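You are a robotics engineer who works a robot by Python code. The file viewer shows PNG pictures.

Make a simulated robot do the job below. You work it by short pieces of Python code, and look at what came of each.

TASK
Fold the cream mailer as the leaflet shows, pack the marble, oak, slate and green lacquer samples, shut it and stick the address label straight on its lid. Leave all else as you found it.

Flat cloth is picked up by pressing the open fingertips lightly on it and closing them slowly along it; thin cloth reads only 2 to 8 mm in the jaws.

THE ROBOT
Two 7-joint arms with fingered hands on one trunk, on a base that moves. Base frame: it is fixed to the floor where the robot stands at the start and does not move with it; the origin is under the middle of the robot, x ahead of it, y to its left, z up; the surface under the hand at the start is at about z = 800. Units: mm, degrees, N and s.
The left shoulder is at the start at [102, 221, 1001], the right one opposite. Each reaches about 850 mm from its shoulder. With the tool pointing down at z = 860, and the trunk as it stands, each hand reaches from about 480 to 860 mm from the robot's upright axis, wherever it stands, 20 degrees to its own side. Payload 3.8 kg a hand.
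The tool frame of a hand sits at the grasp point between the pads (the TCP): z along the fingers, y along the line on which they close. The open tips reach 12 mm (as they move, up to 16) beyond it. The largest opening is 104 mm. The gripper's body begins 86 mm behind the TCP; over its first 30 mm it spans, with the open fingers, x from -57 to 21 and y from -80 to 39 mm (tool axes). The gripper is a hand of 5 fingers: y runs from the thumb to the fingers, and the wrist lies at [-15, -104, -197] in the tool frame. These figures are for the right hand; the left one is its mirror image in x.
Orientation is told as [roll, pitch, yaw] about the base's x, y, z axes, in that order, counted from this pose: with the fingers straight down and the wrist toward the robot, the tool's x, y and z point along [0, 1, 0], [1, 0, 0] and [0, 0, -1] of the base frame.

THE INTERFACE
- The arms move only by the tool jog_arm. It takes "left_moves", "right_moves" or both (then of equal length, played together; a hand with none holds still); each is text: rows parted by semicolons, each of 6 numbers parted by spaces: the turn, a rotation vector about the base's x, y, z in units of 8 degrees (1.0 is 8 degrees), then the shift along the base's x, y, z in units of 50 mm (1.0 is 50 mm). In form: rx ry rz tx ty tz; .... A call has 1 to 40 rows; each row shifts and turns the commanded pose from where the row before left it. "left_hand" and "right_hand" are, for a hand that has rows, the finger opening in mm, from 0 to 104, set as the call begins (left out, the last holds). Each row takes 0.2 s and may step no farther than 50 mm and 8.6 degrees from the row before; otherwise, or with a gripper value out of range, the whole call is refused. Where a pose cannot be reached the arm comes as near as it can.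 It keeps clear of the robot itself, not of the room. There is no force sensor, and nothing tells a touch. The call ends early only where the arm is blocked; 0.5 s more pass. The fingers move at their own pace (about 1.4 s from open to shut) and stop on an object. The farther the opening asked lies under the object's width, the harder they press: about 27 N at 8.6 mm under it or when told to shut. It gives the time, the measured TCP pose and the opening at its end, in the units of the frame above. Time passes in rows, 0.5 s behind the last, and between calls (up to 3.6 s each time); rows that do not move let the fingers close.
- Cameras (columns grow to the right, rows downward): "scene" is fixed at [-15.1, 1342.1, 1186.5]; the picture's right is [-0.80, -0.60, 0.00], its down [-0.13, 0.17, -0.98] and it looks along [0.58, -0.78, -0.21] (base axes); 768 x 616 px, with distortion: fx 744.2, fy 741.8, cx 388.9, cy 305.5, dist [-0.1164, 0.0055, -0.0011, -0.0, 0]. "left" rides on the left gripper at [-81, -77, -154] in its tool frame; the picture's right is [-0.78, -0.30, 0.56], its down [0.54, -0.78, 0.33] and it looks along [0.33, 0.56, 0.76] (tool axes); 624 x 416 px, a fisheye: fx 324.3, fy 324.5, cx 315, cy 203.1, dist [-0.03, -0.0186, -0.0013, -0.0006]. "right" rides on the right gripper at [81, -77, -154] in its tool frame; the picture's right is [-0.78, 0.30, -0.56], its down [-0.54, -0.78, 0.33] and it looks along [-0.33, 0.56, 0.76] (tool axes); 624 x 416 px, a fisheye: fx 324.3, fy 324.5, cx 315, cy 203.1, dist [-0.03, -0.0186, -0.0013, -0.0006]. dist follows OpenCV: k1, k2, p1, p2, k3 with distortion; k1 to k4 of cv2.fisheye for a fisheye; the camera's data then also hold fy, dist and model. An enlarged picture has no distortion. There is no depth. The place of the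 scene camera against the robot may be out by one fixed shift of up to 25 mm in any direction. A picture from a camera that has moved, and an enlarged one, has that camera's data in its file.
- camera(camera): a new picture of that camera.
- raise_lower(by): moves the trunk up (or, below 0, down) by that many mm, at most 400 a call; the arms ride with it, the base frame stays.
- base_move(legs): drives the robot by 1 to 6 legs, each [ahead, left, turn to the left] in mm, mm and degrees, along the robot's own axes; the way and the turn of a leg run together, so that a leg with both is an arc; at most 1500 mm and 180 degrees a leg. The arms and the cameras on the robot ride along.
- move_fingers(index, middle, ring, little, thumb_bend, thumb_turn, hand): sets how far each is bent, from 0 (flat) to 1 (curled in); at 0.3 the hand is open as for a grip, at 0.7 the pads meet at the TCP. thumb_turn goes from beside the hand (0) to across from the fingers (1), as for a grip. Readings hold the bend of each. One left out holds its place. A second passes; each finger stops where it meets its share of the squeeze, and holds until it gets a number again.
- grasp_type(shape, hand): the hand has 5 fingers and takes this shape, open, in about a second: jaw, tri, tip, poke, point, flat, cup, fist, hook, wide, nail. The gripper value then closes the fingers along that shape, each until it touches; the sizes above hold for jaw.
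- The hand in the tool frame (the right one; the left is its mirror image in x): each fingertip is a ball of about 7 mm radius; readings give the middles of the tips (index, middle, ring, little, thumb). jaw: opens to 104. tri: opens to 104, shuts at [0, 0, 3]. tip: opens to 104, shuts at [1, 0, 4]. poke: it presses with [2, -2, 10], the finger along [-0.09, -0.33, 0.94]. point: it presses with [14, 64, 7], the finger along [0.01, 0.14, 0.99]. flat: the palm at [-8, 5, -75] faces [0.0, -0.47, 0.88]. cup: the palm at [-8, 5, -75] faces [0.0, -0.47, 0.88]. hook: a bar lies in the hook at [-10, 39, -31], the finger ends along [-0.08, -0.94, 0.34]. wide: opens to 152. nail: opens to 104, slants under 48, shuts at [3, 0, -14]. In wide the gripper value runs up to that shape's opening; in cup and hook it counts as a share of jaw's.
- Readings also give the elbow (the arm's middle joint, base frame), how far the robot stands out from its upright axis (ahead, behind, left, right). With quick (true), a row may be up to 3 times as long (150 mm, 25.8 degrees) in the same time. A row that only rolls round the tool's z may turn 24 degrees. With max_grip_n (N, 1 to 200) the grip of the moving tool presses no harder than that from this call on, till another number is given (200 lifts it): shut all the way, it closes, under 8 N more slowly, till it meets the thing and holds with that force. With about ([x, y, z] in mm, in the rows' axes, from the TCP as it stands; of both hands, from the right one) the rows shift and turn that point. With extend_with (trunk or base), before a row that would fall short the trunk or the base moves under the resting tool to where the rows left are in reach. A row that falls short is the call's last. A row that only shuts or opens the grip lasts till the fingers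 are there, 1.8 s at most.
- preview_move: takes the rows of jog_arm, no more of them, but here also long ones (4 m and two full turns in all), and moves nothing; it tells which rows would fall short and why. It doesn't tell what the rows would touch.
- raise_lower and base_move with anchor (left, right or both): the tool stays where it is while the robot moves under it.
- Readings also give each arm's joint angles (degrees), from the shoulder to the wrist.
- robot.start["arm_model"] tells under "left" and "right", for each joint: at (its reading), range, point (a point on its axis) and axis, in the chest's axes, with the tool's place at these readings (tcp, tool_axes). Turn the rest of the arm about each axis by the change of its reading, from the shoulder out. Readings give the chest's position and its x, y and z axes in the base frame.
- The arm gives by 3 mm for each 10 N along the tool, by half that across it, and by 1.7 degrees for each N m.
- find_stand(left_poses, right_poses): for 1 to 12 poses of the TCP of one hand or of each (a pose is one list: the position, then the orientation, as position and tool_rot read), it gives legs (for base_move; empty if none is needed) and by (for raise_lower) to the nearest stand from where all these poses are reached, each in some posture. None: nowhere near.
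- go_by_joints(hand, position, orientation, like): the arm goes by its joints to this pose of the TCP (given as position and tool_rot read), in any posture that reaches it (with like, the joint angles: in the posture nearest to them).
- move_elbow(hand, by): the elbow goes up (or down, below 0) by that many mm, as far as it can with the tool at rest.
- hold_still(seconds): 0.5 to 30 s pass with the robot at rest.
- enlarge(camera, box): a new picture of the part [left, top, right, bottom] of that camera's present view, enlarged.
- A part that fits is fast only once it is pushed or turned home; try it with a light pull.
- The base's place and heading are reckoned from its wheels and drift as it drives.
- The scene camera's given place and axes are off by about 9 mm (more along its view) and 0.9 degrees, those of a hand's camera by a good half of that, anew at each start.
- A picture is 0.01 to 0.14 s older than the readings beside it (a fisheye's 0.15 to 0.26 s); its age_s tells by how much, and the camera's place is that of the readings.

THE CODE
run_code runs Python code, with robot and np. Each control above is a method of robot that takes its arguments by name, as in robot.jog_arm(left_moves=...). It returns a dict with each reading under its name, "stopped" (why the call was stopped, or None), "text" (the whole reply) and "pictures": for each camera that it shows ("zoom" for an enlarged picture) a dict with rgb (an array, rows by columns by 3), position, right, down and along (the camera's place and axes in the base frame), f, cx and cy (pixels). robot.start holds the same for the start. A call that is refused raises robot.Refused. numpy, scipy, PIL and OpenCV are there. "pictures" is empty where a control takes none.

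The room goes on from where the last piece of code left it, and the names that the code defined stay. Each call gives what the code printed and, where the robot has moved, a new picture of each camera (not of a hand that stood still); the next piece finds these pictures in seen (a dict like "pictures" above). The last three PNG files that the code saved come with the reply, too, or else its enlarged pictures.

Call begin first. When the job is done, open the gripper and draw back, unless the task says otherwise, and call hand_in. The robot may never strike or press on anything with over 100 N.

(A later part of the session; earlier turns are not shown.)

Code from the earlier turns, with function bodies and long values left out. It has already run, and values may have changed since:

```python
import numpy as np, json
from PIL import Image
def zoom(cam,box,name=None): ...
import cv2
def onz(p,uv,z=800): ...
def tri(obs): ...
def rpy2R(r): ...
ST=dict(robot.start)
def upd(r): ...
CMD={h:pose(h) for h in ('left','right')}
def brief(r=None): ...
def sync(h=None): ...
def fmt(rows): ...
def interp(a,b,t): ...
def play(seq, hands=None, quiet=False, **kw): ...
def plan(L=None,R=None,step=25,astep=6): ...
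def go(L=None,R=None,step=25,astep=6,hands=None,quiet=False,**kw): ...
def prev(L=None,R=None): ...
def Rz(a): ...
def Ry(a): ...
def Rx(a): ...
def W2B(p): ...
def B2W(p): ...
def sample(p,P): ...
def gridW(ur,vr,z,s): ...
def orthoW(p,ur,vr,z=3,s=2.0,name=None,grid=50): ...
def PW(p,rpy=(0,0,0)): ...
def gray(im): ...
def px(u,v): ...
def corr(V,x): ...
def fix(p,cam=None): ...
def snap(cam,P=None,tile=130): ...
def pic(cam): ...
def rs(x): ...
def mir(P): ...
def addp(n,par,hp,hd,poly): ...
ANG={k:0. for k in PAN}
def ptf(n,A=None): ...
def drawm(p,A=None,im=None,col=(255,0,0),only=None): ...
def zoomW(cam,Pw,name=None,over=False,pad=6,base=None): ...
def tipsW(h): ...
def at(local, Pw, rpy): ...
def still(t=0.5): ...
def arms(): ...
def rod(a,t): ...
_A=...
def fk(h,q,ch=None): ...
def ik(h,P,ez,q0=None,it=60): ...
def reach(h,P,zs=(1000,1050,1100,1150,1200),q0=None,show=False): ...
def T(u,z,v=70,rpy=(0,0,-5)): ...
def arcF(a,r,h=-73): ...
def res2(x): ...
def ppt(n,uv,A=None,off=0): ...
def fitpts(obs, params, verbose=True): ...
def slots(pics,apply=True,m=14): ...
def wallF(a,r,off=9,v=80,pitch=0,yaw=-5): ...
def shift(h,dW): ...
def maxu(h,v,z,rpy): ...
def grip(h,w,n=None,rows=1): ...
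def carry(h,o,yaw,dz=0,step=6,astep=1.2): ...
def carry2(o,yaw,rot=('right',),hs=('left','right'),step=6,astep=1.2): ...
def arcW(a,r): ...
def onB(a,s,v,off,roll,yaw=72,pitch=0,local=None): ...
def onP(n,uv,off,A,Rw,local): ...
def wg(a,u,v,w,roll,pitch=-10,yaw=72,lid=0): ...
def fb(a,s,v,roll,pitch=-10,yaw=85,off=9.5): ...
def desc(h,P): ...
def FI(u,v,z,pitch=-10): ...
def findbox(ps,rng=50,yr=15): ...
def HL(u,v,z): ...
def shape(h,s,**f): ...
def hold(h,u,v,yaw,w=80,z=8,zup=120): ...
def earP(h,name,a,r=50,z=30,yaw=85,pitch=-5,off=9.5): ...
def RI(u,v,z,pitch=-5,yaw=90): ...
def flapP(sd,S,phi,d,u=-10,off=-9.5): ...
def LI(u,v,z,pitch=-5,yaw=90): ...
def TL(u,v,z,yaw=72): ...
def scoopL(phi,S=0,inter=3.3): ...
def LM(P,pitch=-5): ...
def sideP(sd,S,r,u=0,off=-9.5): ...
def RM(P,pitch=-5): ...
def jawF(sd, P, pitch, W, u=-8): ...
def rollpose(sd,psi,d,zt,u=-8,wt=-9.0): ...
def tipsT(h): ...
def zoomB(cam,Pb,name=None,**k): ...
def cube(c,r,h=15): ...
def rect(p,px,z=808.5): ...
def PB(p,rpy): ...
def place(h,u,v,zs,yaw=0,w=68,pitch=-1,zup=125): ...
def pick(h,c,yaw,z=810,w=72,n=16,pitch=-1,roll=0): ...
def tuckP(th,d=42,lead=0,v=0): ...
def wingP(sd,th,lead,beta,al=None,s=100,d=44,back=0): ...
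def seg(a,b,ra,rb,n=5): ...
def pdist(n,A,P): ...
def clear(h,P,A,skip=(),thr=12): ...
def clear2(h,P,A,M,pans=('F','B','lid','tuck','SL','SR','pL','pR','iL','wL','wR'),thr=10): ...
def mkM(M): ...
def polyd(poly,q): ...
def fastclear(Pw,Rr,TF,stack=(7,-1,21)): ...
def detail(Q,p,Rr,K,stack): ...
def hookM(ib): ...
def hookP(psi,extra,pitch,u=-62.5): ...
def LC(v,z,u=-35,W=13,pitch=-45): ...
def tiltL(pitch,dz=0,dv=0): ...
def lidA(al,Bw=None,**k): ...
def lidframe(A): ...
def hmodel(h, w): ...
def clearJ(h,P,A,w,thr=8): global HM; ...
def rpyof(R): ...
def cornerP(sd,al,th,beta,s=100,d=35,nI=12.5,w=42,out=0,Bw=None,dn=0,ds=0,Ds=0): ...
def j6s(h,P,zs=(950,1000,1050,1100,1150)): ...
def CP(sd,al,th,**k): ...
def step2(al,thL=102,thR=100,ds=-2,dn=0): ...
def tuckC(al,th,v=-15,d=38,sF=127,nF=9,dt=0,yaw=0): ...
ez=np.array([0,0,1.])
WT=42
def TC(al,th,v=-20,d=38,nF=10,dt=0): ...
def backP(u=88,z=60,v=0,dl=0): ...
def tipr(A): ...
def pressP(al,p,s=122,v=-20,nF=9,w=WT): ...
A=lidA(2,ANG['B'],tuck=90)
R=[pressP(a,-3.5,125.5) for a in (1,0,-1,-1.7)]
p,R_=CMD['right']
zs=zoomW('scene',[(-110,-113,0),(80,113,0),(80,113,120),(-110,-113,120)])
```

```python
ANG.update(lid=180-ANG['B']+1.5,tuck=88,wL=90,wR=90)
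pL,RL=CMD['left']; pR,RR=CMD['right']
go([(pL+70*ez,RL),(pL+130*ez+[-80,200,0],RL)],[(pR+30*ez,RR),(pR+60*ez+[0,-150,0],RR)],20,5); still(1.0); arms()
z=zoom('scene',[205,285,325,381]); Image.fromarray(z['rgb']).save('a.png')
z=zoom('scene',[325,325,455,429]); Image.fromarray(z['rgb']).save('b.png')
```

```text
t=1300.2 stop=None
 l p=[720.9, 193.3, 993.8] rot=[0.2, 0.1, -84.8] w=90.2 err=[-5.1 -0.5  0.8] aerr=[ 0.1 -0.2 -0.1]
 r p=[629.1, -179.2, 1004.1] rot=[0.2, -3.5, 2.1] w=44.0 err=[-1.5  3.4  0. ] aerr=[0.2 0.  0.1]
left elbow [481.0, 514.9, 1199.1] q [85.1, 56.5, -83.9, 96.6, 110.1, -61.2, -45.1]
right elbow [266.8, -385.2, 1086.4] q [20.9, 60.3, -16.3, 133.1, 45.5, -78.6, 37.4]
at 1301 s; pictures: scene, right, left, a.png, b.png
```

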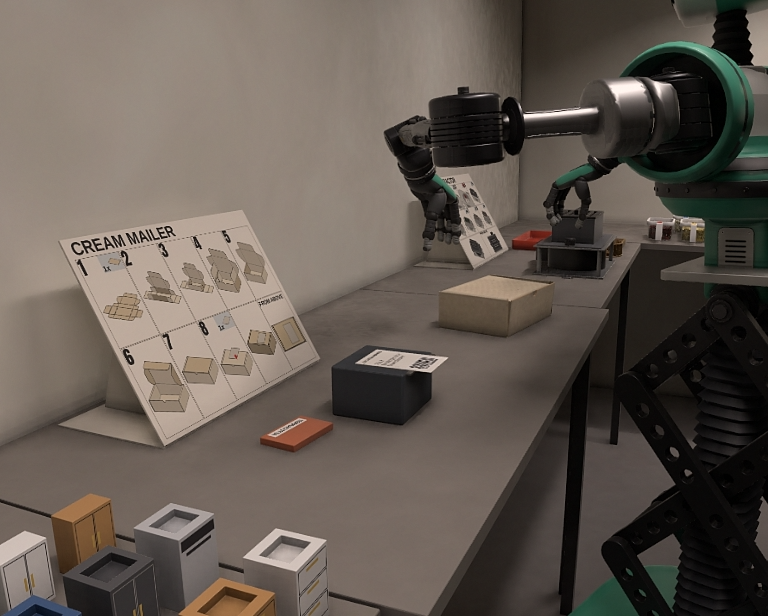

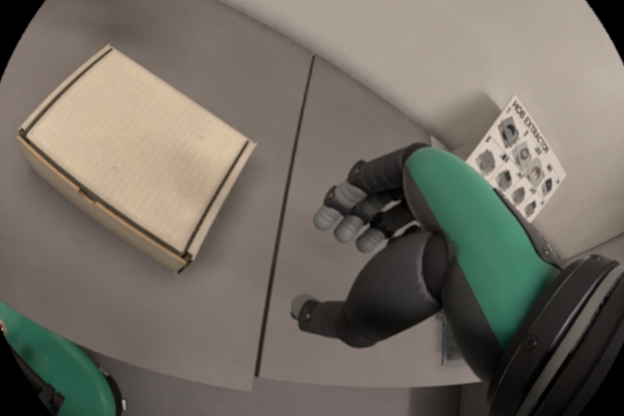

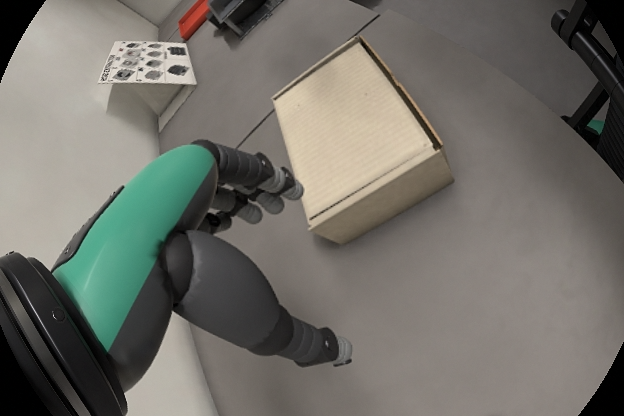

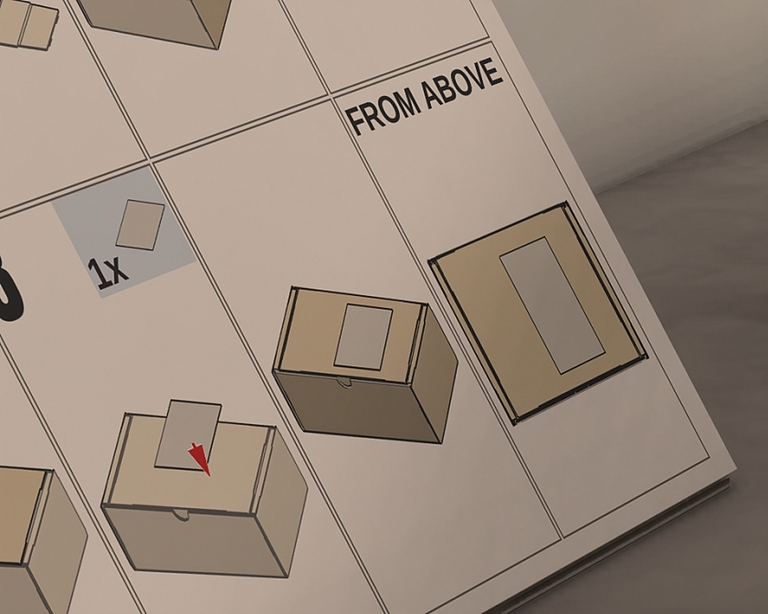

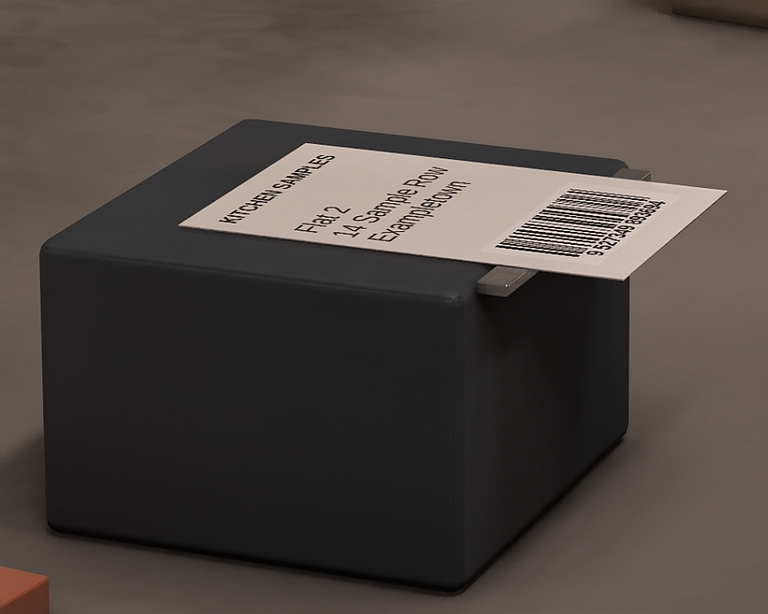

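```python
for bx,lb in (([(429,261),(567,202),(648,357),(514,425)],[(499,255),(545,237),(605,353),(560,373)]),([(213,357),(392,137),(520,257),(346,465)],[(304,281),(364,207),(459,293),(401,363)])):
    Hh=cv2.getPerspectiveTransform(np.float32(bx),np.float32([(78.5,114.5),(78.5,-114.5),(-78.5,-114.5),(-78.5,114.5)]))
    q=cv2.perspectiveTransform(np.float32([lb]),Hh)[0]; print(np.round(q,1),q.mean(0))
```

```text
[[ 59.2  18.3]
 [ 57.5 -57.6]
 [-58.2 -56.9]
 [-56.3  18.8]] [  0.55818367 -19.334448  ]
[[ 58.7  18.8]
 [ 59.  -58.3]
 [-56.3 -58.3]
 [-56.6  17.7]] [  1.2214956 -20.012144 ]
at 1301 s; pictures: none, as the robot has not moved
```

```python
LBL=dict(c=np.array([508.9,529.8,876.]),yaw=13.8)   # middle of the near edge
eL=Rz(LBL['yaw'])@np.array([1.,0,0])
pk=list(LBL['c']+10*eL)+[0,-72,13.8]
pk0=list(LBL['c']-45*eL)+[0,-72,13.8]
pk1=list(LBL['c']-20*eL+[0,0,70])+[0,-72,13.8]
plc=list(W2B((-44,-19.5,108)))+[0,-72,2]
plc1=list(W2B((-90,-19.5,140)))+[0,-72,2]
prs=list(W2B((45,-19.5,85)))+[0,0,50]
for kw in (dict(left_poses=[pk,pk0,pk1]),dict(left_poses=[plc,plc1],right_poses=[prs]),dict(left_poses=[pk,pk0,pk1,plc,plc1],right_poses=[prs]),dict(right_poses=[plc,plc1],left_poses=[prs[:5]+[-50]])):
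    try:
        r=robot.find_stand(**{k:[[float(x) for x in p] for p in v] for k,v in kw.items()}); print(r['text'][:400]); print('--')
    except Exception as e: print('ERR',e)
print(_A['left'][4])
```

```text
legs: []
by: 0.0
--
legs: []
by: -100.0
--
legs: []
by: -100.0
--
legs: []
by: -100.0
--
[[ -66.  170.]
 [ -23.  147.]
 [-147.  147.]
 [   2.  144.]
 [-164.  164.]
 [-115.  115.]
 [-172.  172.]]
at 1301 s; pictures: scene
```

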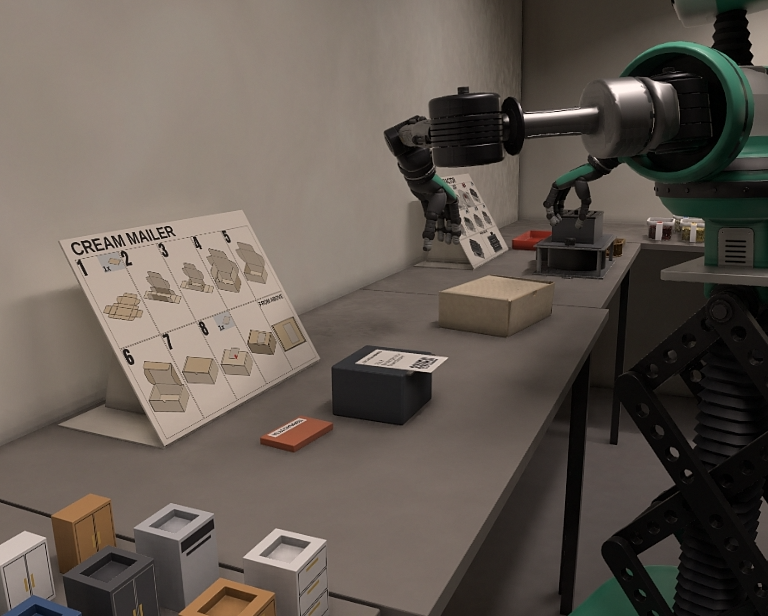

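```python
b0=np.array(ST['robot x, y, heading']); print(b0)
def toCur(P,b,dz):
    # express target P (for a robot standing at b, trunk dz higher) as an equivalent target for the robot where it stands
    Rr=Rz(b0[2]-b[2]); return (Rr@(P[0]-[b[0],b[1],dz])+[b0[0],b0[1],0],Rr@P[1])
def mk(l): return (np.array(l[:3],float),rpy2R(l[3:]))
QL=[10,30,-30,100,-40,-50,60]
def best(h,P,b,dz,seeds=([30,30,-40,110,10,-60,30],[0,20,-20,90,-60,-40,80])):
    out=[]
    Pc=toCur(P,b,dz)
    for ez in (930,980,1030):
        for q0 in seeds[:1]:
            q,e,m,pts=ik(h,Pc,ez,q0,it=40)
            if e<2 and abs(pts[3,2]-ez)<20: out.append((min(m.min(),abs(q[5])),ez+dz,q))
    return max(out,key=lambda t:t[0]) if out else (-99,0,np.zeros(7))
res=[]
for bx in (-50,30,110):
  for by in (100,200,300):
    for hd in (-6,):
      for dz in (0,-100,-200):
        b=(bx,by,hd); r=[best('left',mk(p),b,dz) for p in (pk,pk0,plc)]+[best('right',mk(prs),b,dz)]
        print(b,dz,[(int(x[0]),int(x[1]),int(x[2][5])) for x in r])
```

```text
[218.9  91.9  -6.1]
(-50, 100, -6) 0 [(23, 930, 34), (22, 1030, -59), (-99, 0, 0), (-99, 0, 0)]
(-50, 100, -6) -100 [(32, 930, -40), (33, 930, -40), (-99, 0, 0), (-99, 0, 0)]
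(-50, 100, -6) -200 [(28, 830, -28), (20, 830, -28), (1, 830, -39), (-99, 0, 0)]
(-50, 200, -6) 0 [(34, 1030, -69), (38, 1030, -72), (-99, 0, 0), (-99, 0, 0)]
(-50, 200, -6) -100 [(38, 930, -54), (28, 930, -55), (-99, 0, 0), (-99, 0, 0)]
(-50, 200, -6) -200 [(23, 780, -31), (13, 830, -46), (-99, 0, 0), (-99, 0, 0)]
(-50, 300, -6) 0 [(47, 980, -65), (45, 980, -69), (-99, 0, 0), (-99, 0, 0)]
(-50, 300, -6) -100 [(36, 930, -70), (27, 930, -75), (-99, 0, 0), (-99, 0, 0)]
(-50, 300, -6) -200 [(22, 830, -62), (12, 730, -24), (-99, 0, 0), (-99, 0, 0)]
(30, 100, -6) 0 [(19, 1030, -57), (18, 1030, -56), (10, 1030, -73), (-99, 0, 0)]
(30, 100, -6) -100 [(27, 930, -37), (21, 930, -35), (22, 930, -72), (-99, 0, 0)]
(30, 100, -6) -200 [(18, 830, -24), (9, 830, -20), (22, 830, -66), (-99, 0, 0)]
(30, 200, -6) 0 [(36, 1030, -70), (37, 1030, -70), (-99, 0, 0), (-99, 0, 0)]
(30, 200, -6) -100 [(25, 880, -32), (18, 930, -48), (-99, 0, 0), (-99, 0, 0)]
(30, 200, -6) -200 [(9, 780, -25), (1, 830, -36), (-99, 0, 0), (-99, 0, 0)]
(30, 300, -6) 0 [(44, 980, -67), (38, 980, -66), (-99, 0, 0), (-99, 0, 0)]
(30, 300, -6) -100 [(23, 880, -53), (17, 880, -45), (-99, 0, 0), (-99, 0, 0)]
(30, 300, -6) -200 [(8, 830, -64), (0, 830, -66), (-99, 0, 0), (-99, 0, 0)]
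(110, 100, -6) 0 [(11, 1030, -53), (3, 1030, -51), (20, 1030, -92), (-99, 0, 0)]
(110, 100, -6) -100 [(23, 880, 23), (3, 880, 34), (27, 930, -87), (-99, 0, 0)]
(110, 100, -6) -200 [(8, 830, -15), (2, 780, 25), (28, 830, -81), (-99, 0, 0)]
(110, 200, -6) 0 [(31, 1030, -65), (20, 1030, -58), (-99, 0, 0), (-99, 0, 0)]
(110, 200, -6) -100 [(16, 930, -41), (-4, 930, -30), (4, 930, -78), (-99, 0, 0)]
(110, 200, -6) -200 [(-1, 780, 14), (-71, 830, -24), (5, 830, -72), (-99, 0, 0)]
(110, 300, -6) 0 [(34, 980, -56), (25, 980, -57), (-99, 0, 0), (-99, 0, 0)]
(110, 300, -6) -100 [(14, 880, -33), (10, 930, -53), (-99, 0, 0), (-99, 0, 0)]
(110, 300, -6) -200 [(-3, 830, -57), (-8, 830, -42), (-99, 0, 0), (-99, 0, 0)]
at 1301 s; pictures: none, as the robot has not moved
```

```python
def best(h,P,b,dz,ezs=(960,1010,1060,1110,1160),q0=[40,30,-40,90,30,-60,20]):
    out=[]; Pc=toCur(P,b,dz)
    for ez in ezs:
        q,e,m,pts=ik(h,Pc,ez,q0,it=40)
        if e<2 and abs(pts[3,2]-ez)<20: out.append((min(m.min(),abs(q[5])),ez+dz,q))
    return max(out,key=lambda t:t[0]) if out else (-99,0,np.zeros(7))
for bx in (110,160,219):
  for by in (-120,-50,20,92):
      for dz in (0,-80):
        b=(bx,by,-6); r=[best('left',mk(p),b,dz) for p in (plc,plc1)]+[best('right',mk(prs[:5]+[y]),b,dz) for y in (30,60)]
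        print(b,dz,[(int(x[0]),int(x[1]),int(x[2][5])) for x in r])
```

```text
(110, -120, -6) 0 [(50, 960, -59), (37, 960, -58), (0, 1160, -36), (-99, 0, 0)]
(110, -120, -6) -80 [(35, 880, -52), (23, 980, -85), (7, 1080, -56), (-99, 0, 0)]
(110, -50, -6) 0 [(44, 960, -67), (43, 960, -70), (21, 1160, -40), (-99, 0, 0)]
(110, -50, -6) -80 [(42, 880, -61), (30, 930, -82), (24, 1080, -55), (4, 1080, -69)]
(110, 20, -6) 0 [(33, 960, -71), (38, 960, -76), (33, 1160, -39), (17, 1160, -52)]
(110, 20, -6) -80 [(36, 880, -66), (39, 880, -72), (35, 1080, -55), (26, 1080, -64)]
(110, 92, -6) 0 [(23, 1010, -87), (24, 960, -77), (40, 1110, -50), (24, 1160, -53)]
(110, 92, -6) -80 [(28, 930, -83), (25, 880, -72), (45, 1080, -54), (35, 1080, -66)]
(160, -120, -6) 0 [(42, 960, -62), (30, 960, -58), (19, 1160, -43), (15, 1160, -42)]
(160, -120, -6) -80 [(27, 880, -54), (16, 880, -52), (22, 1080, -58), (18, 1080, -57)]
(160, -50, -6) 0 [(41, 960, -73), (37, 960, -75), (32, 1160, -43), (29, 1160, -43)]
(160, -50, -6) -80 [(34, 880, -67), (23, 880, -70), (34, 1080, -57), (31, 1080, -57)]
(160, 20, -6) 0 [(35, 960, -79), (30, 960, -84), (42, 1110, -51), (39, 1160, -44)]
(160, 20, -6) -80 [(40, 880, -74), (33, 880, -79), (45, 1080, -56), (41, 1080, -58)]
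(160, 92, -6) 0 [(23, 960, -79), (27, 960, -86), (50, 1110, -50), (46, 1160, -46)]
(160, 92, -6) -80 [(26, 880, -75), (28, 880, -81), (54, 1080, -55), (50, 1080, -60)]
(219, -120, -6) 0 [(35, 960, -62), (25, 960, -52), (28, 1110, -56), (28, 1160, -40)]
(219, -120, -6) -80 [(20, 880, -52), (10, 980, -101), (30, 1080, -61), (30, 1080, -54)]
(219, -50, -6) 0 [(34, 960, -80), (32, 960, -81), (40, 1110, -55), (40, 1160, -40)]
(219, -50, -6) -80 [(27, 880, -73), (17, 880, -76), (42, 1080, -60), (42, 1080, -54)]
(219, 20, -6) 0 [(26, 960, -88), (21, 960, -93), (51, 1110, -53), (49, 1110, -51)]
(219, 20, -6) -80 [(31, 880, -83), (26, 880, -88), (49, 1080, -58), (52, 1080, -55)]
(219, 92, -6) 0 [(24, 960, -90), (18, 960, -96), (51, 1060, -60), (53, 1110, -53)]
(219, 92, -6) -80 [(29, 880, -85), (23, 880, -91), (46, 1080, -56), (57, 1080, -57)]
at 1301 s; pictures: none, as the robot has not moved
```

```python
r=upd(robot.base_move(legs=[[-210,0,0],[0,187,0]])); print(r.get('stopped')); still(1.0); sync('left'); sync('right'); brief(); arms(); print(ST['robot x, y, heading'])
```

```text
None
t=1305.7 stop=None
 l p=[536.4, 403.8, 994.1] rot=[0.2, 0.1, -84.8] w=90.2 err=[0. 0. 0.] aerr=[0. 0. 0.]
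 r p=[443.5, 28.9, 1004.7] rot=[0.2, -3.5, 2.1] w=44.0 err=[0. 0. 0.] aerr=[0. 0. 0.]
left elbow [294.1, 724.2, 1197.0] q [85.1, 56.4, -83.9, 96.6, 110.1, -61.3, -45.2]
right elbow [78.0, -174.6, 1085.6] q [20.9, 60.3, -16.3, 133.0, 45.5, -78.7, 37.3]
[30.3, 300.2, -6.4]
at 1306 s; pictures: scene, right, left
```

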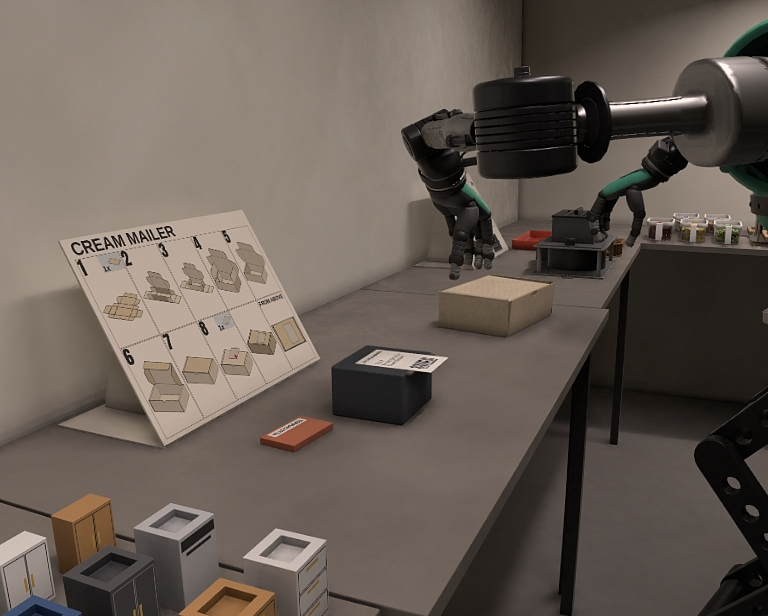

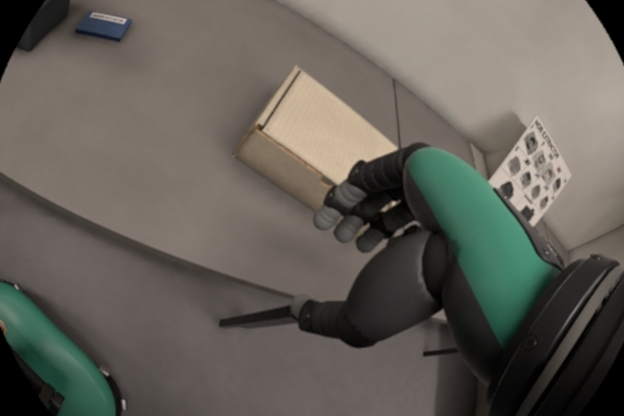

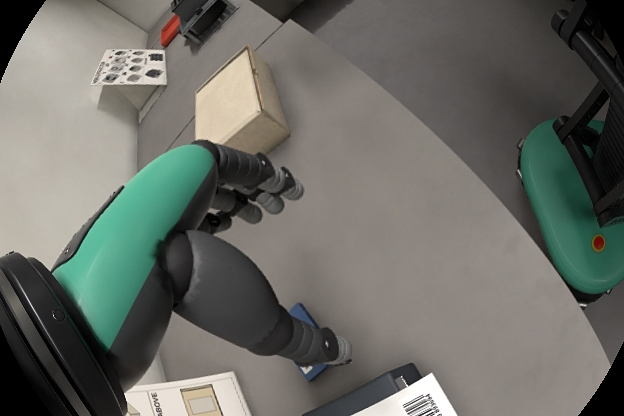

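```python
L=[PB((520,500,1000),(0,-5,-35)),PB((510,610,975),(0,-15,14))]
print(prev(L,None)[:200])
go(L,None,20,6,hands={'left':30}); still(1.2); arms()
zl=zoomB('left',[(490,480,876),(490,600,876),(640,620,876),(640,500,876)],'a.png')
```

```text
PREV 8 every row is in reach
left fingertips at the last pose, as now bent (base frame): [[560.0, 616.0, 985.0], [556.0, 633.0, 985.0], [551.0, 649.0, 989.0], [541.0, 661.0, 1004.0], [459.0, 597.0, 959.0]]
every row is in reach
left fingertips at the last pose, as now bent (base frame): [[560.0, 616.0, 985.0], [556.0, 633.0, 985.0], [551.0, 649.0, 989.0], [541.0, 661.0, 1004.0], [459.0, 597.0, 959.0]]
t=1309.6 stop=None
 l p=[509.0, 608.0, 976.2] rot=[-0.4, -15.1, 14.1] w=30.8 err=[-1.  -2.   1.2] aerr=[-0.4 -0.2 -0. ]
 r p=[443.5, 28.8, 1004.7] rot=[0.2, -3.5, 2.1] w=44.0 err=[ 0.  -0.1  0. ] aerr=[0. 0. 0.]
left elbow [127.4, 811.1, 1219.1] q [75.1, 93.3, -88.9, 134.9, 24.3, -60.7, 84.3]
right elbow [78.0, -174.6, 1085.6] q [20.9, 60.3, -16.3, 133.0, 45.5, -78.7, 37.3]
at 1311 s; pictures: scene, left, a.png
```

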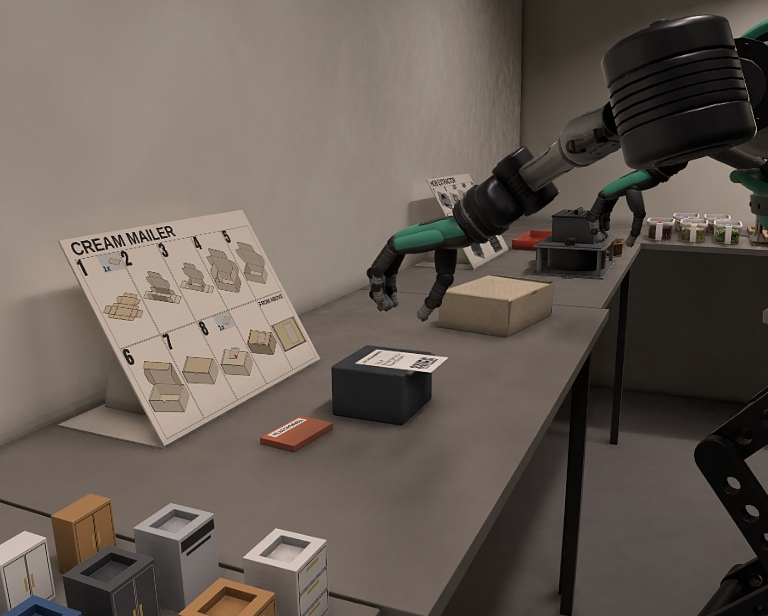

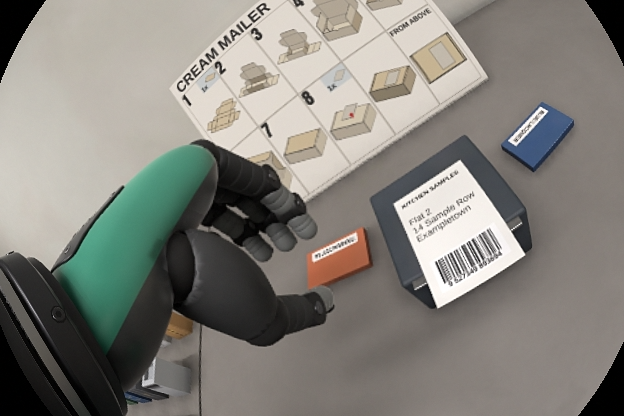

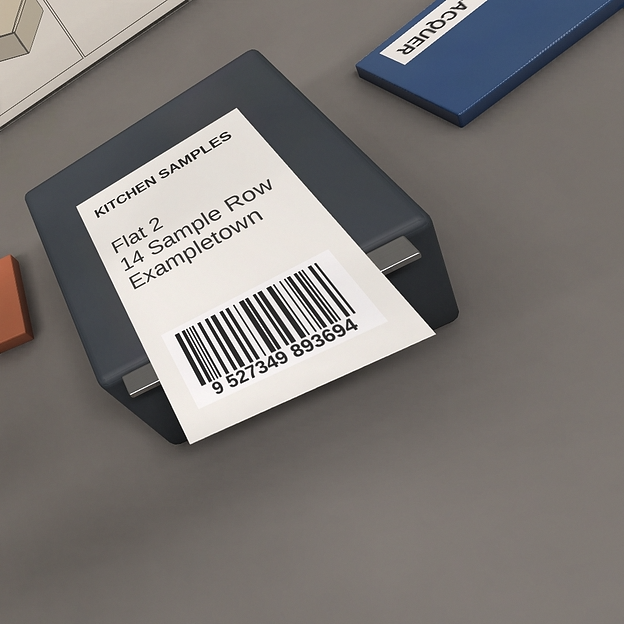

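```python
lab1=[(77,207),(237,108),(435,334),(189,444)]; zl1=zl
print([np.round(onz(zl1,q,876),1) for q in lab1])
L=[PB((450,560,940),(0,-45,14))]
print(prev(L,None)[:30])
go(L,None,20,5); still(1.2); arms()
zl2=zoomB('left',[(490,480,876),(490,600,876),(640,620,876),(640,500,876)],'a.png')
```

```text
[array([609.9, 591.8, 876. ]), array([628. , 518.2, 876. ]), array([517.3, 492.2, 876. ]), array([499.6, 566.1, 876. ])]
PREV 2 every row is in reach
left fingertips at the last pose, as now bent (base frame): [[468.0, 558.0, 953.0], [464.0, 574.0, 953.0], [458.0, 590.0, 957.0], [447.0, 603.0, 967.0], [435.0, 556.0, 922.0]]
every row is in reach
left fin
t=1312.7 stop=None
 l p=[449.6, 559.4, 940.8] rot=[-0.1, -45.1, 14.3] w=30.8 err=[-0.4 -0.6  0.8] aerr=[-0.  -0.1  0.2]
 r p=[443.4, 28.8, 1004.5] rot=[0.2, -3.5, 2.1] w=44.0 err=[-0.1 -0.1 -0.2] aerr=[0. 0. 0.]
left elbow [172.0, 797.8, 1176.6] q [57.9, 80.7, -109.8, 139.8, -41.7, -89.5, 117.5]
right elbow [76.4, -176.9, 1088.3] q [20.3, 60.2, -16.7, 132.7, 45.0, -78.0, 37.3]
at 1314 s; pictures: scene, left, a.png
```

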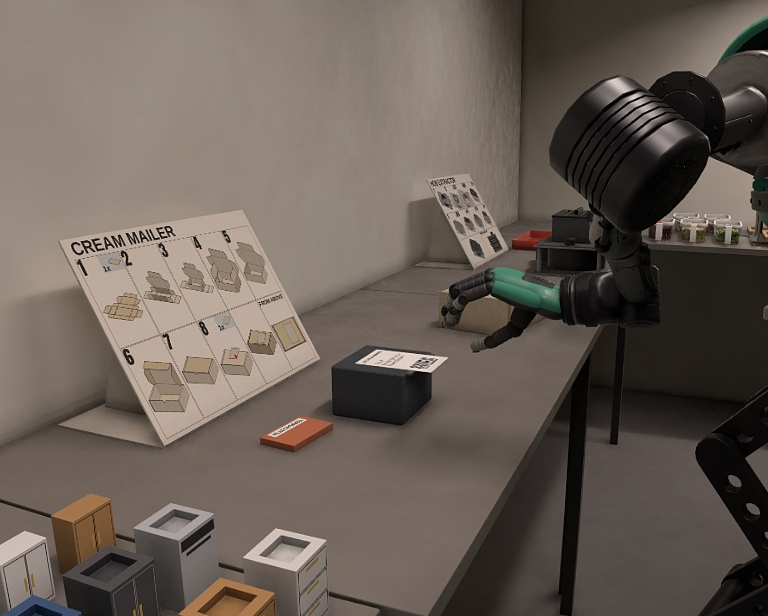

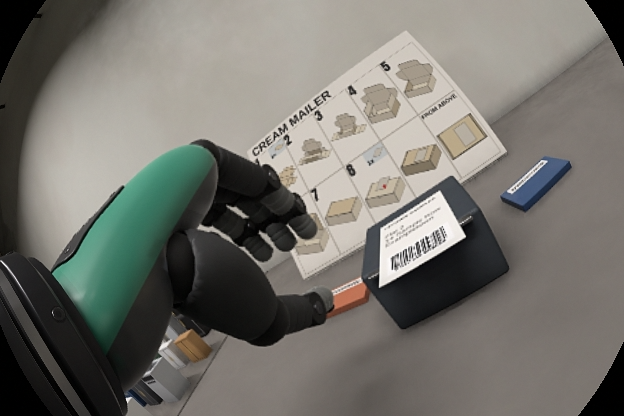

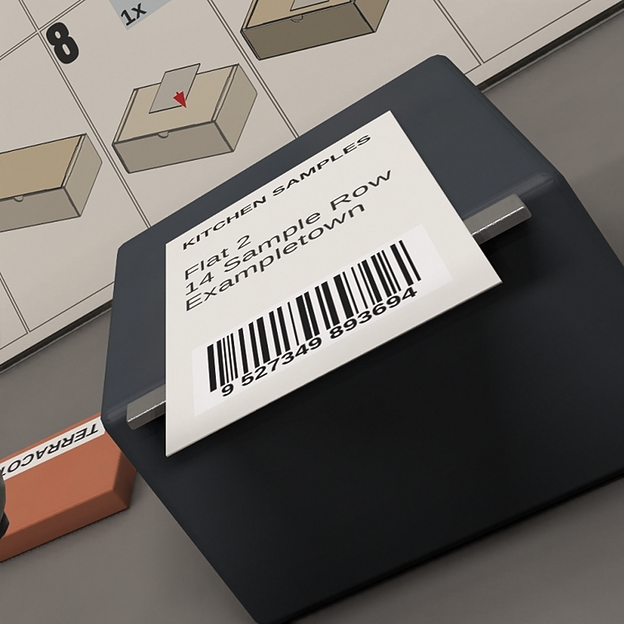

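```python
lab2=[(166,244),(389,110),(501,282),(166,457)]
LC4=[]
for a,b in zip(lab1,lab2):
    X,r=tri([(zl1,a),(zl2,b)]); LC4.append(X); print(np.round(X,1),r)
LC4=np.array(LC4)
for a,b in (((130,396),(128,420)),((420,254),(529,208))):
    X,r=tri([(zl1,a),(zl2,b)]); print('bar',np.round(X,1),r)
e=(LC4[0]+LC4[1]-LC4[2]-LC4[3])/2; LBL=dict(c=(LC4[2]+LC4[3])/2,yaw=np.degrees(np.arctan2(e[1],e[0]))); print(LBL,np.linalg.norm(e))
eL=Rz(LBL['yaw'])@np.array([1.,0,0])
def labP(a,dz=0,p=-72):
    R=rpy2R((0,p,LBL['yaw'])); return (LBL['c']+a*eL+[0,0,dz]-R@np.array([0,0,3.5]),R)
for p in (-65,-72,-78):
  for a in (-50,12):
    P=labP(a,0,p); mx=np.array([-1,1,1]); out={}
    for k,S in hmodel('left',25).items():
        for c,r in S:
            X=P[0]+P[1]@(c*mx); edge=488-0.24*X[1]; d=np.hypot(max(edge-X[0],0),max(X[2]-800,0))-r; out[k]=min(out.get(k,999),round(d))
    print(p,a,out,end=' '); j6s('left',P,(950,1000,1050,1100,1150))
```

```text
[613.  592.8 872.7] [0.4, 0.4]
[631.1 518.1 873. ] [0.4, 0.4]
[519.1 491.6 872.2] [0.4, 0.4]
[501.3 566.9 871.8] [0.4, 0.4]
bar [521.9 583.4 871.7] [0.8, 0.8]
bar [546.  485.2 870.7] [0.7, 0.7]
{'c': array([510.2343848 , 529.25685719, 872.01147272]), 'yaw': np.float64(13.176300580553743)} 114.81824001186737
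-65 -50 {'idx': 82, 'mid': 82, 'ring': 84, 'lit': 89, 'thumb': 44, 'palm': 75, 'wrist': 58, 'cam': 80}  950:x 1000:q6=-68,j4/32 1050:q6=-95,j6/19 1100:q6=-116,j6/-1 1150:q6=-131,j6/-16
-65 12 {'idx': 82, 'mid': 82, 'ring': 84, 'lit': 89, 'thumb': 44, 'palm': 61, 'wrist': 32, 'cam': 43}  950:q6=-30,j2/23 1000:q6=-67,j4/38 1050:q6=-87,j6/27 1100:q6=-103,j6/11 1150:q6=-117,j3/-4
-72 -50 {'idx': 83, 'mid': 83, 'ring': 84, 'lit': 88, 'thumb': 38, 'palm': 61, 'wrist': 43, 'cam': 66}  950:x 1000:q6=-78,j6/36 1050:q6=-105,j6/9 1100:q6=-127,j6/-12 1150:q6=-131,j3/-34
-72 12 {'idx': 83, 'mid': 83, 'ring': 84, 'lit': 88, 'thumb': 38, 'palm': 43, 'wrist': 11, 'cam': 23}  950:q6=-45,j5/31 1000:q6=-75,j6/39 1050:q6=-96,j6/18 1100:q6=-113,j6/1 1150:q6=-127,j3/-18
-78 -50 {'idx': 83, 'mid': 83, 'ring': 84, 'lit': 87, 'thumb': 32, 'palm': 48, 'wrist': 31, 'cam': 55}  950:q6=-53,j5/13 1000:q6=-87,j6/27 1050:q6=-114,j6/0 1100:q6=-136,j6/-21 1150:x
-78 12 {'idx': 83, 'mid': 83, 'ring': 84, 'lit': 87, 'thumb': 32, 'palm': 28, 'wrist': -7, 'cam': 4}  950:q6=-55,j7/31 1000:q6=-83,j6/31 1050:q6=-104,j6/10 1100:q6=-122,j6/-7 1150:q6=-128,j3/-32
at 1314 s; pictures: none, as the robot has not moved
```

```python
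LBL['c'][2]=873.0
upd(robot.move_elbow(hand='left',by=-170)); arms()
shape('left','tri'); grip('left',30,rows=3)
L=[labP(-45,35,-58),labP(-30,0,-67)]
t=prev(L,None); print(t[:30])
if t.startswith('every'):
    go(L,None,12,4); still(1.2); arms(); print(ST['left_fingertips'])
    zl3=zoomB('left',[(470,490,850),(470,570,900),(560,600,876),(560,490,876)],'a.png')
    zs=zoom('scene',[325,290,525,450]); Image.fromarray(zs['rgb']).save('b.png')
```

```text
left elbow [-29.9, 712.0, 1034.7] q [-38.3, 38.2, -4.9, 139.9, -56.6, -51.9, 84.3]
right elbow [76.4, -176.9, 1088.3] q [20.3, 60.2, -16.7, 132.7, 45.0, -78.0, 37.3]
left tri [[-8.3, 57.2, 3.6], [9.3, 59.0, 4.1], [24.4, -6.5, -55.4], [35.7, -8.0, -61.7], [-0.7, -59.6, 1.2]]
grip left 28.4 None
PREV 2 every row is in reach
left fingertips at the last pose, as now bent (base frame): [[491.0, 515.0, 893.0], [487.0, 533.0, 893.0], [420.0, 533.0, 889.0], [410.0, 544.0, 891.0], [471.0, 520.0, 852.0]]
every row is in reach
left fin
t=1323.6 stop=None
 l p=[478.1, 520.1, 874.7] rot=[0.3, -66.7, 13.2] w=28.4 err=[ 0.2 -1.6  0.3] aerr=[0.  0.3 0.3]
 r p=[443.4, 28.8, 1004.7] rot=[0.1, -3.5, 2.1] w=44.0 err=[-0.1 -0.1  0. ] aerr=[-0.1 -0.  -0. ]
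left elbow [12.1, 663.6, 982.5] q [-21.7, 30.1, -24.2, 108.4, -104.0, -59.3, 120.2]
right elbow [76.4, -176.9, 1088.3] q [20.3, 60.2, -16.7, 132.7, 45.0, -78.0, 37.3]
[[-8.9, 21.7, 3.8], [8.8, 22.1, 4.5], [24.4, -6.5, -55.4], [37.7, -8.5, -61.5], [0.0, -23.3, 3.3]]
at 1325 s; pictures: scene, left, a.png, b.png
```

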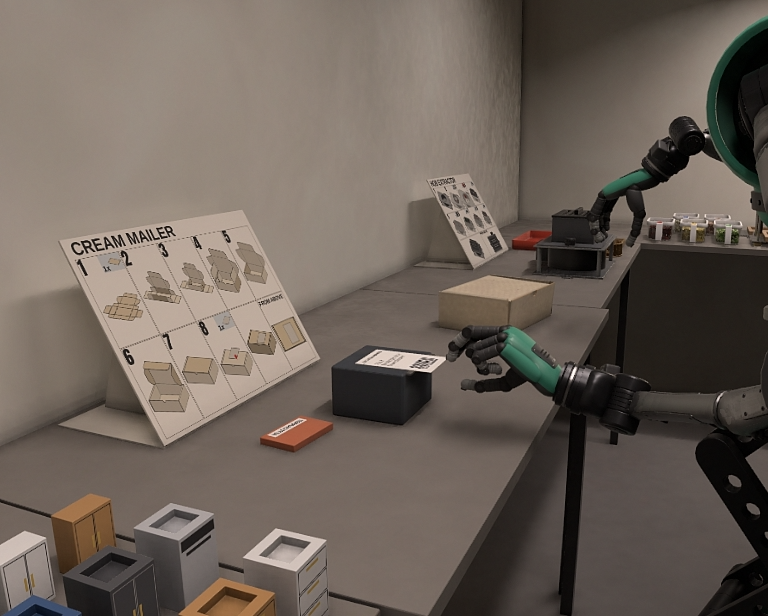

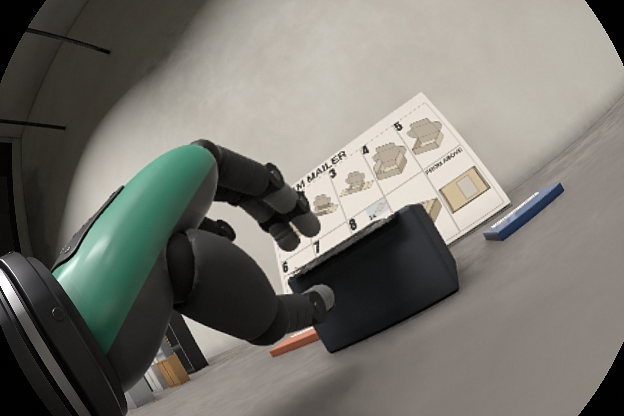

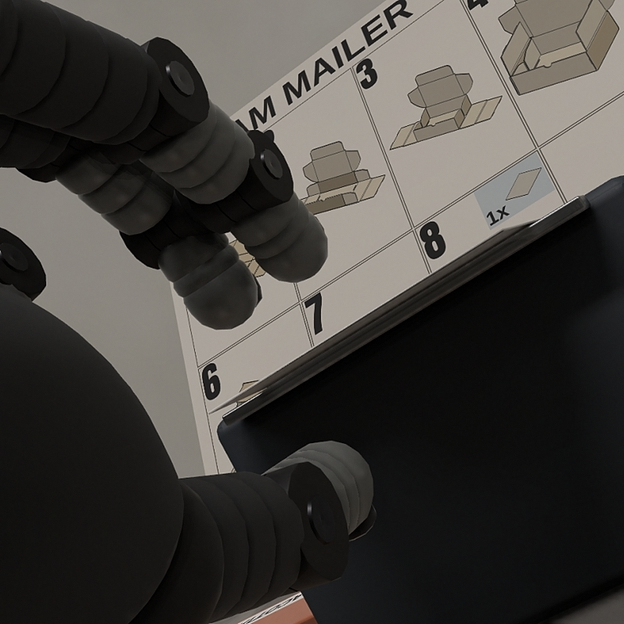

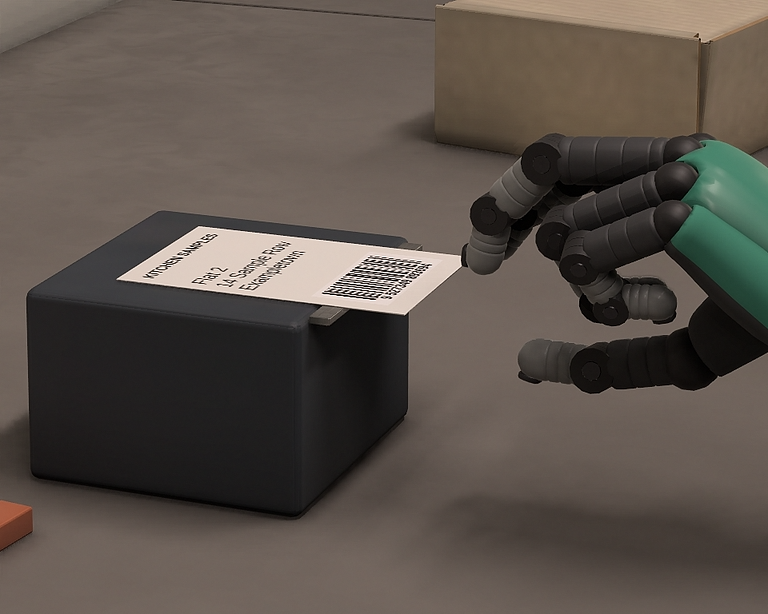

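```python
for a,b,c in (((189,444),(166,457),(208,412)),((435,334),(501,282),(553,214))):
    X,r=tri([(zl1,a),(zl3,c)]); print(np.round(X,1),r)
    X,r=tri([(zl1,a),(zl2,b),(zl3,c)]); print(np.round(X,1),r)
```

```text
[500.2 566.6 874.4] [0.0, 0.0]
[500.  566.1 873.7] [0.7, 1.1, 0.7]
[521.3 488.3 871.1] [4.0, 4.0]
[521.2 489.4 871.3] [3.0, 2.2, 5.0]
at 1325 s; pictures: none, as the robot has not moved
```

```python
LBL['c']=np.array([509.0,529.3,874.5]); LBL['yaw']=13.3; eL=Rz(LBL['yaw'])@np.array([1.,0,0])
go([labP(0,0,-67),labP(12,0,-67)],None,6,4); still(1.0); brief()
zs=zoom('scene',[365,310,505,422]); Image.fromarray(zs['rgb']).save('a.png')
grip('left',12,rows=3); still(0.5)
zs=zoom('scene',[365,310,505,422]); Image.fromarray(zs['rgb']).save('b.png')
zl4=zoomB('left',[(490,490,850),(490,570,900),(560,600,876),(560,490,876)],'c.png')
```

```text
t=1326.5 stop=None
 l p=[518.2, 530.3, 874.8] rot=[0.3, -66.7, 13.2] w=28.4 err=[ 0.7 -1.  -1.1] aerr=[0.  0.3 0.2]
 r p=[443.5, 28.7, 1004.6] rot=[0.2, -3.5, 2.1] w=44.0 err=[ 0.  -0.2 -0.1] aerr=[0. 0. 0.]
t=1327.5 stop=None
 l p=[517.8, 530.2, 874.7] rot=[0.4, -66.7, 13.2] w=28.4 err=[ 0.3 -1.1 -1.2] aerr=[0.1 0.3 0.3]
 r p=[443.4, 28.7, 1004.7] rot=[0.2, -3.5, 2.1] w=44.0 err=[-0.1 -0.2  0. ] aerr=[0. 0. 0.]
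grip left 13.6 None
at 1329 s; pictures: scene, left, a.png, b.png, c.png
```

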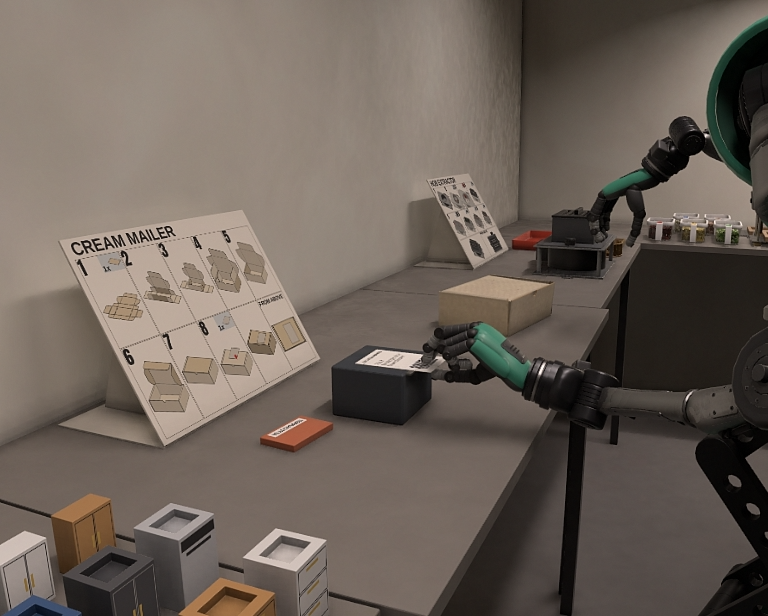

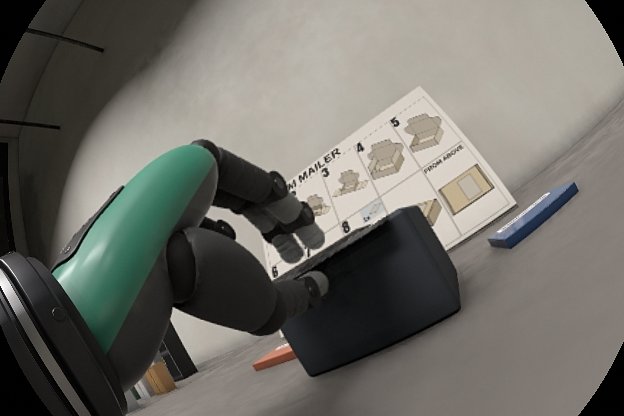

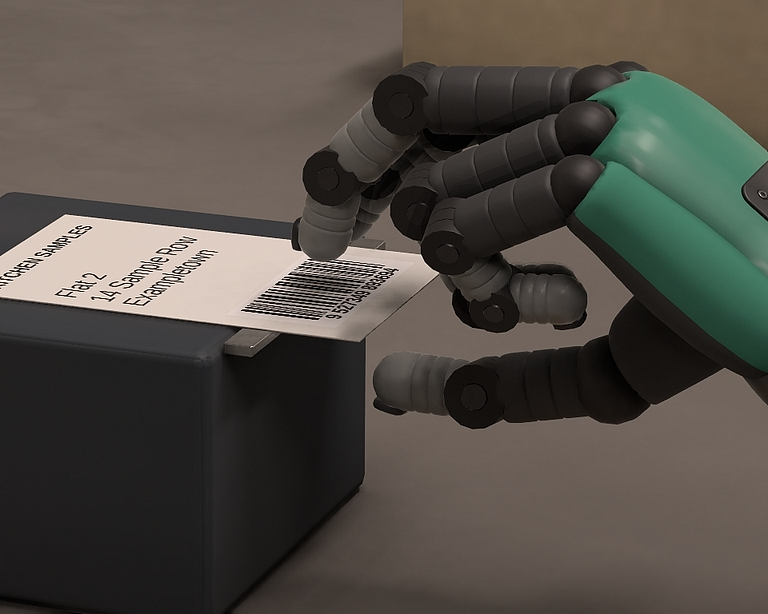

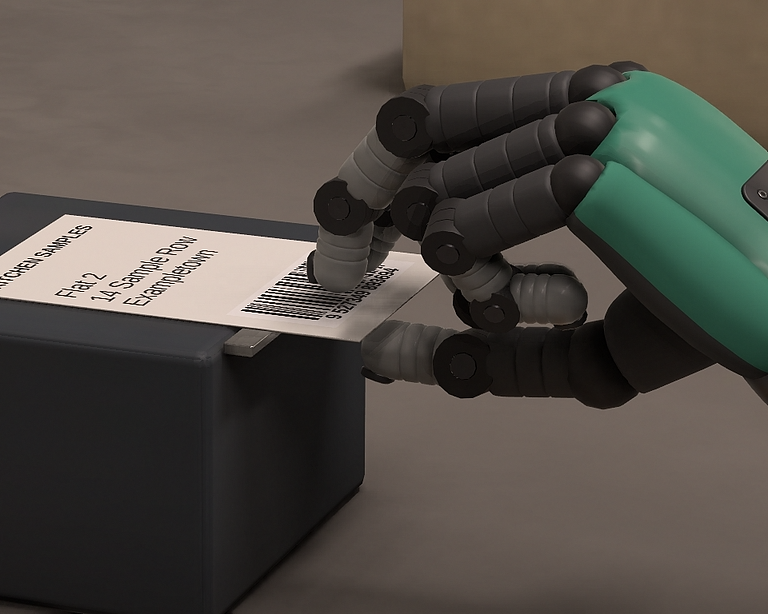

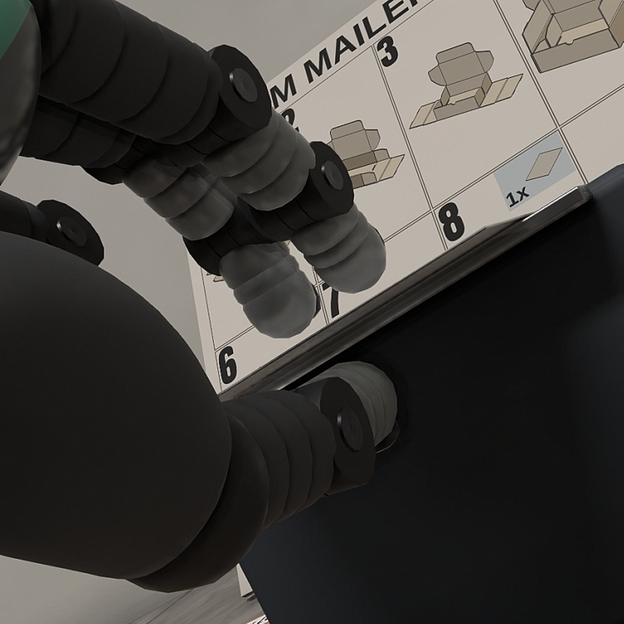

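```python
go([labP(14,1.5,-67)],None,6,4,quiet=True); still(0.5)
grip('left',0,n=14,rows=5); still(0.8); brief(); print(ST['left_fingertips'])
zs=zoom('scene',[345,310,485,422]); Image.fromarray(zs['rgb']).save('b.png')
zl4=zoomB('left',[(490,490,850),(490,570,900),(560,600,876),(560,490,876)],'c.png')
```

```text
grip left 0.1 None
t=1333.4 stop=None
 l p=[519.1, 529.7, 877.1] rot=[0.2, -67.1, 13.0] w=0.1 err=[-0.4 -2.1 -0.3] aerr=[ 0.1 -0.1 -0.1]
 r p=[443.3, 28.6, 1004.7] rot=[0.2, -3.5, 2.1] w=44.0 err=[-0.2 -0.3  0. ] aerr=[0. 0. 0.]
[[-8.4, 4.9, 3.7], [9.6, 5.2, 4.0], [25.0, -4.2, -66.1], [36.1, -5.3, -69.8], [0.1, -7.2, 2.3]]
at 1333 s; pictures: scene, left, b.png, c.png
```

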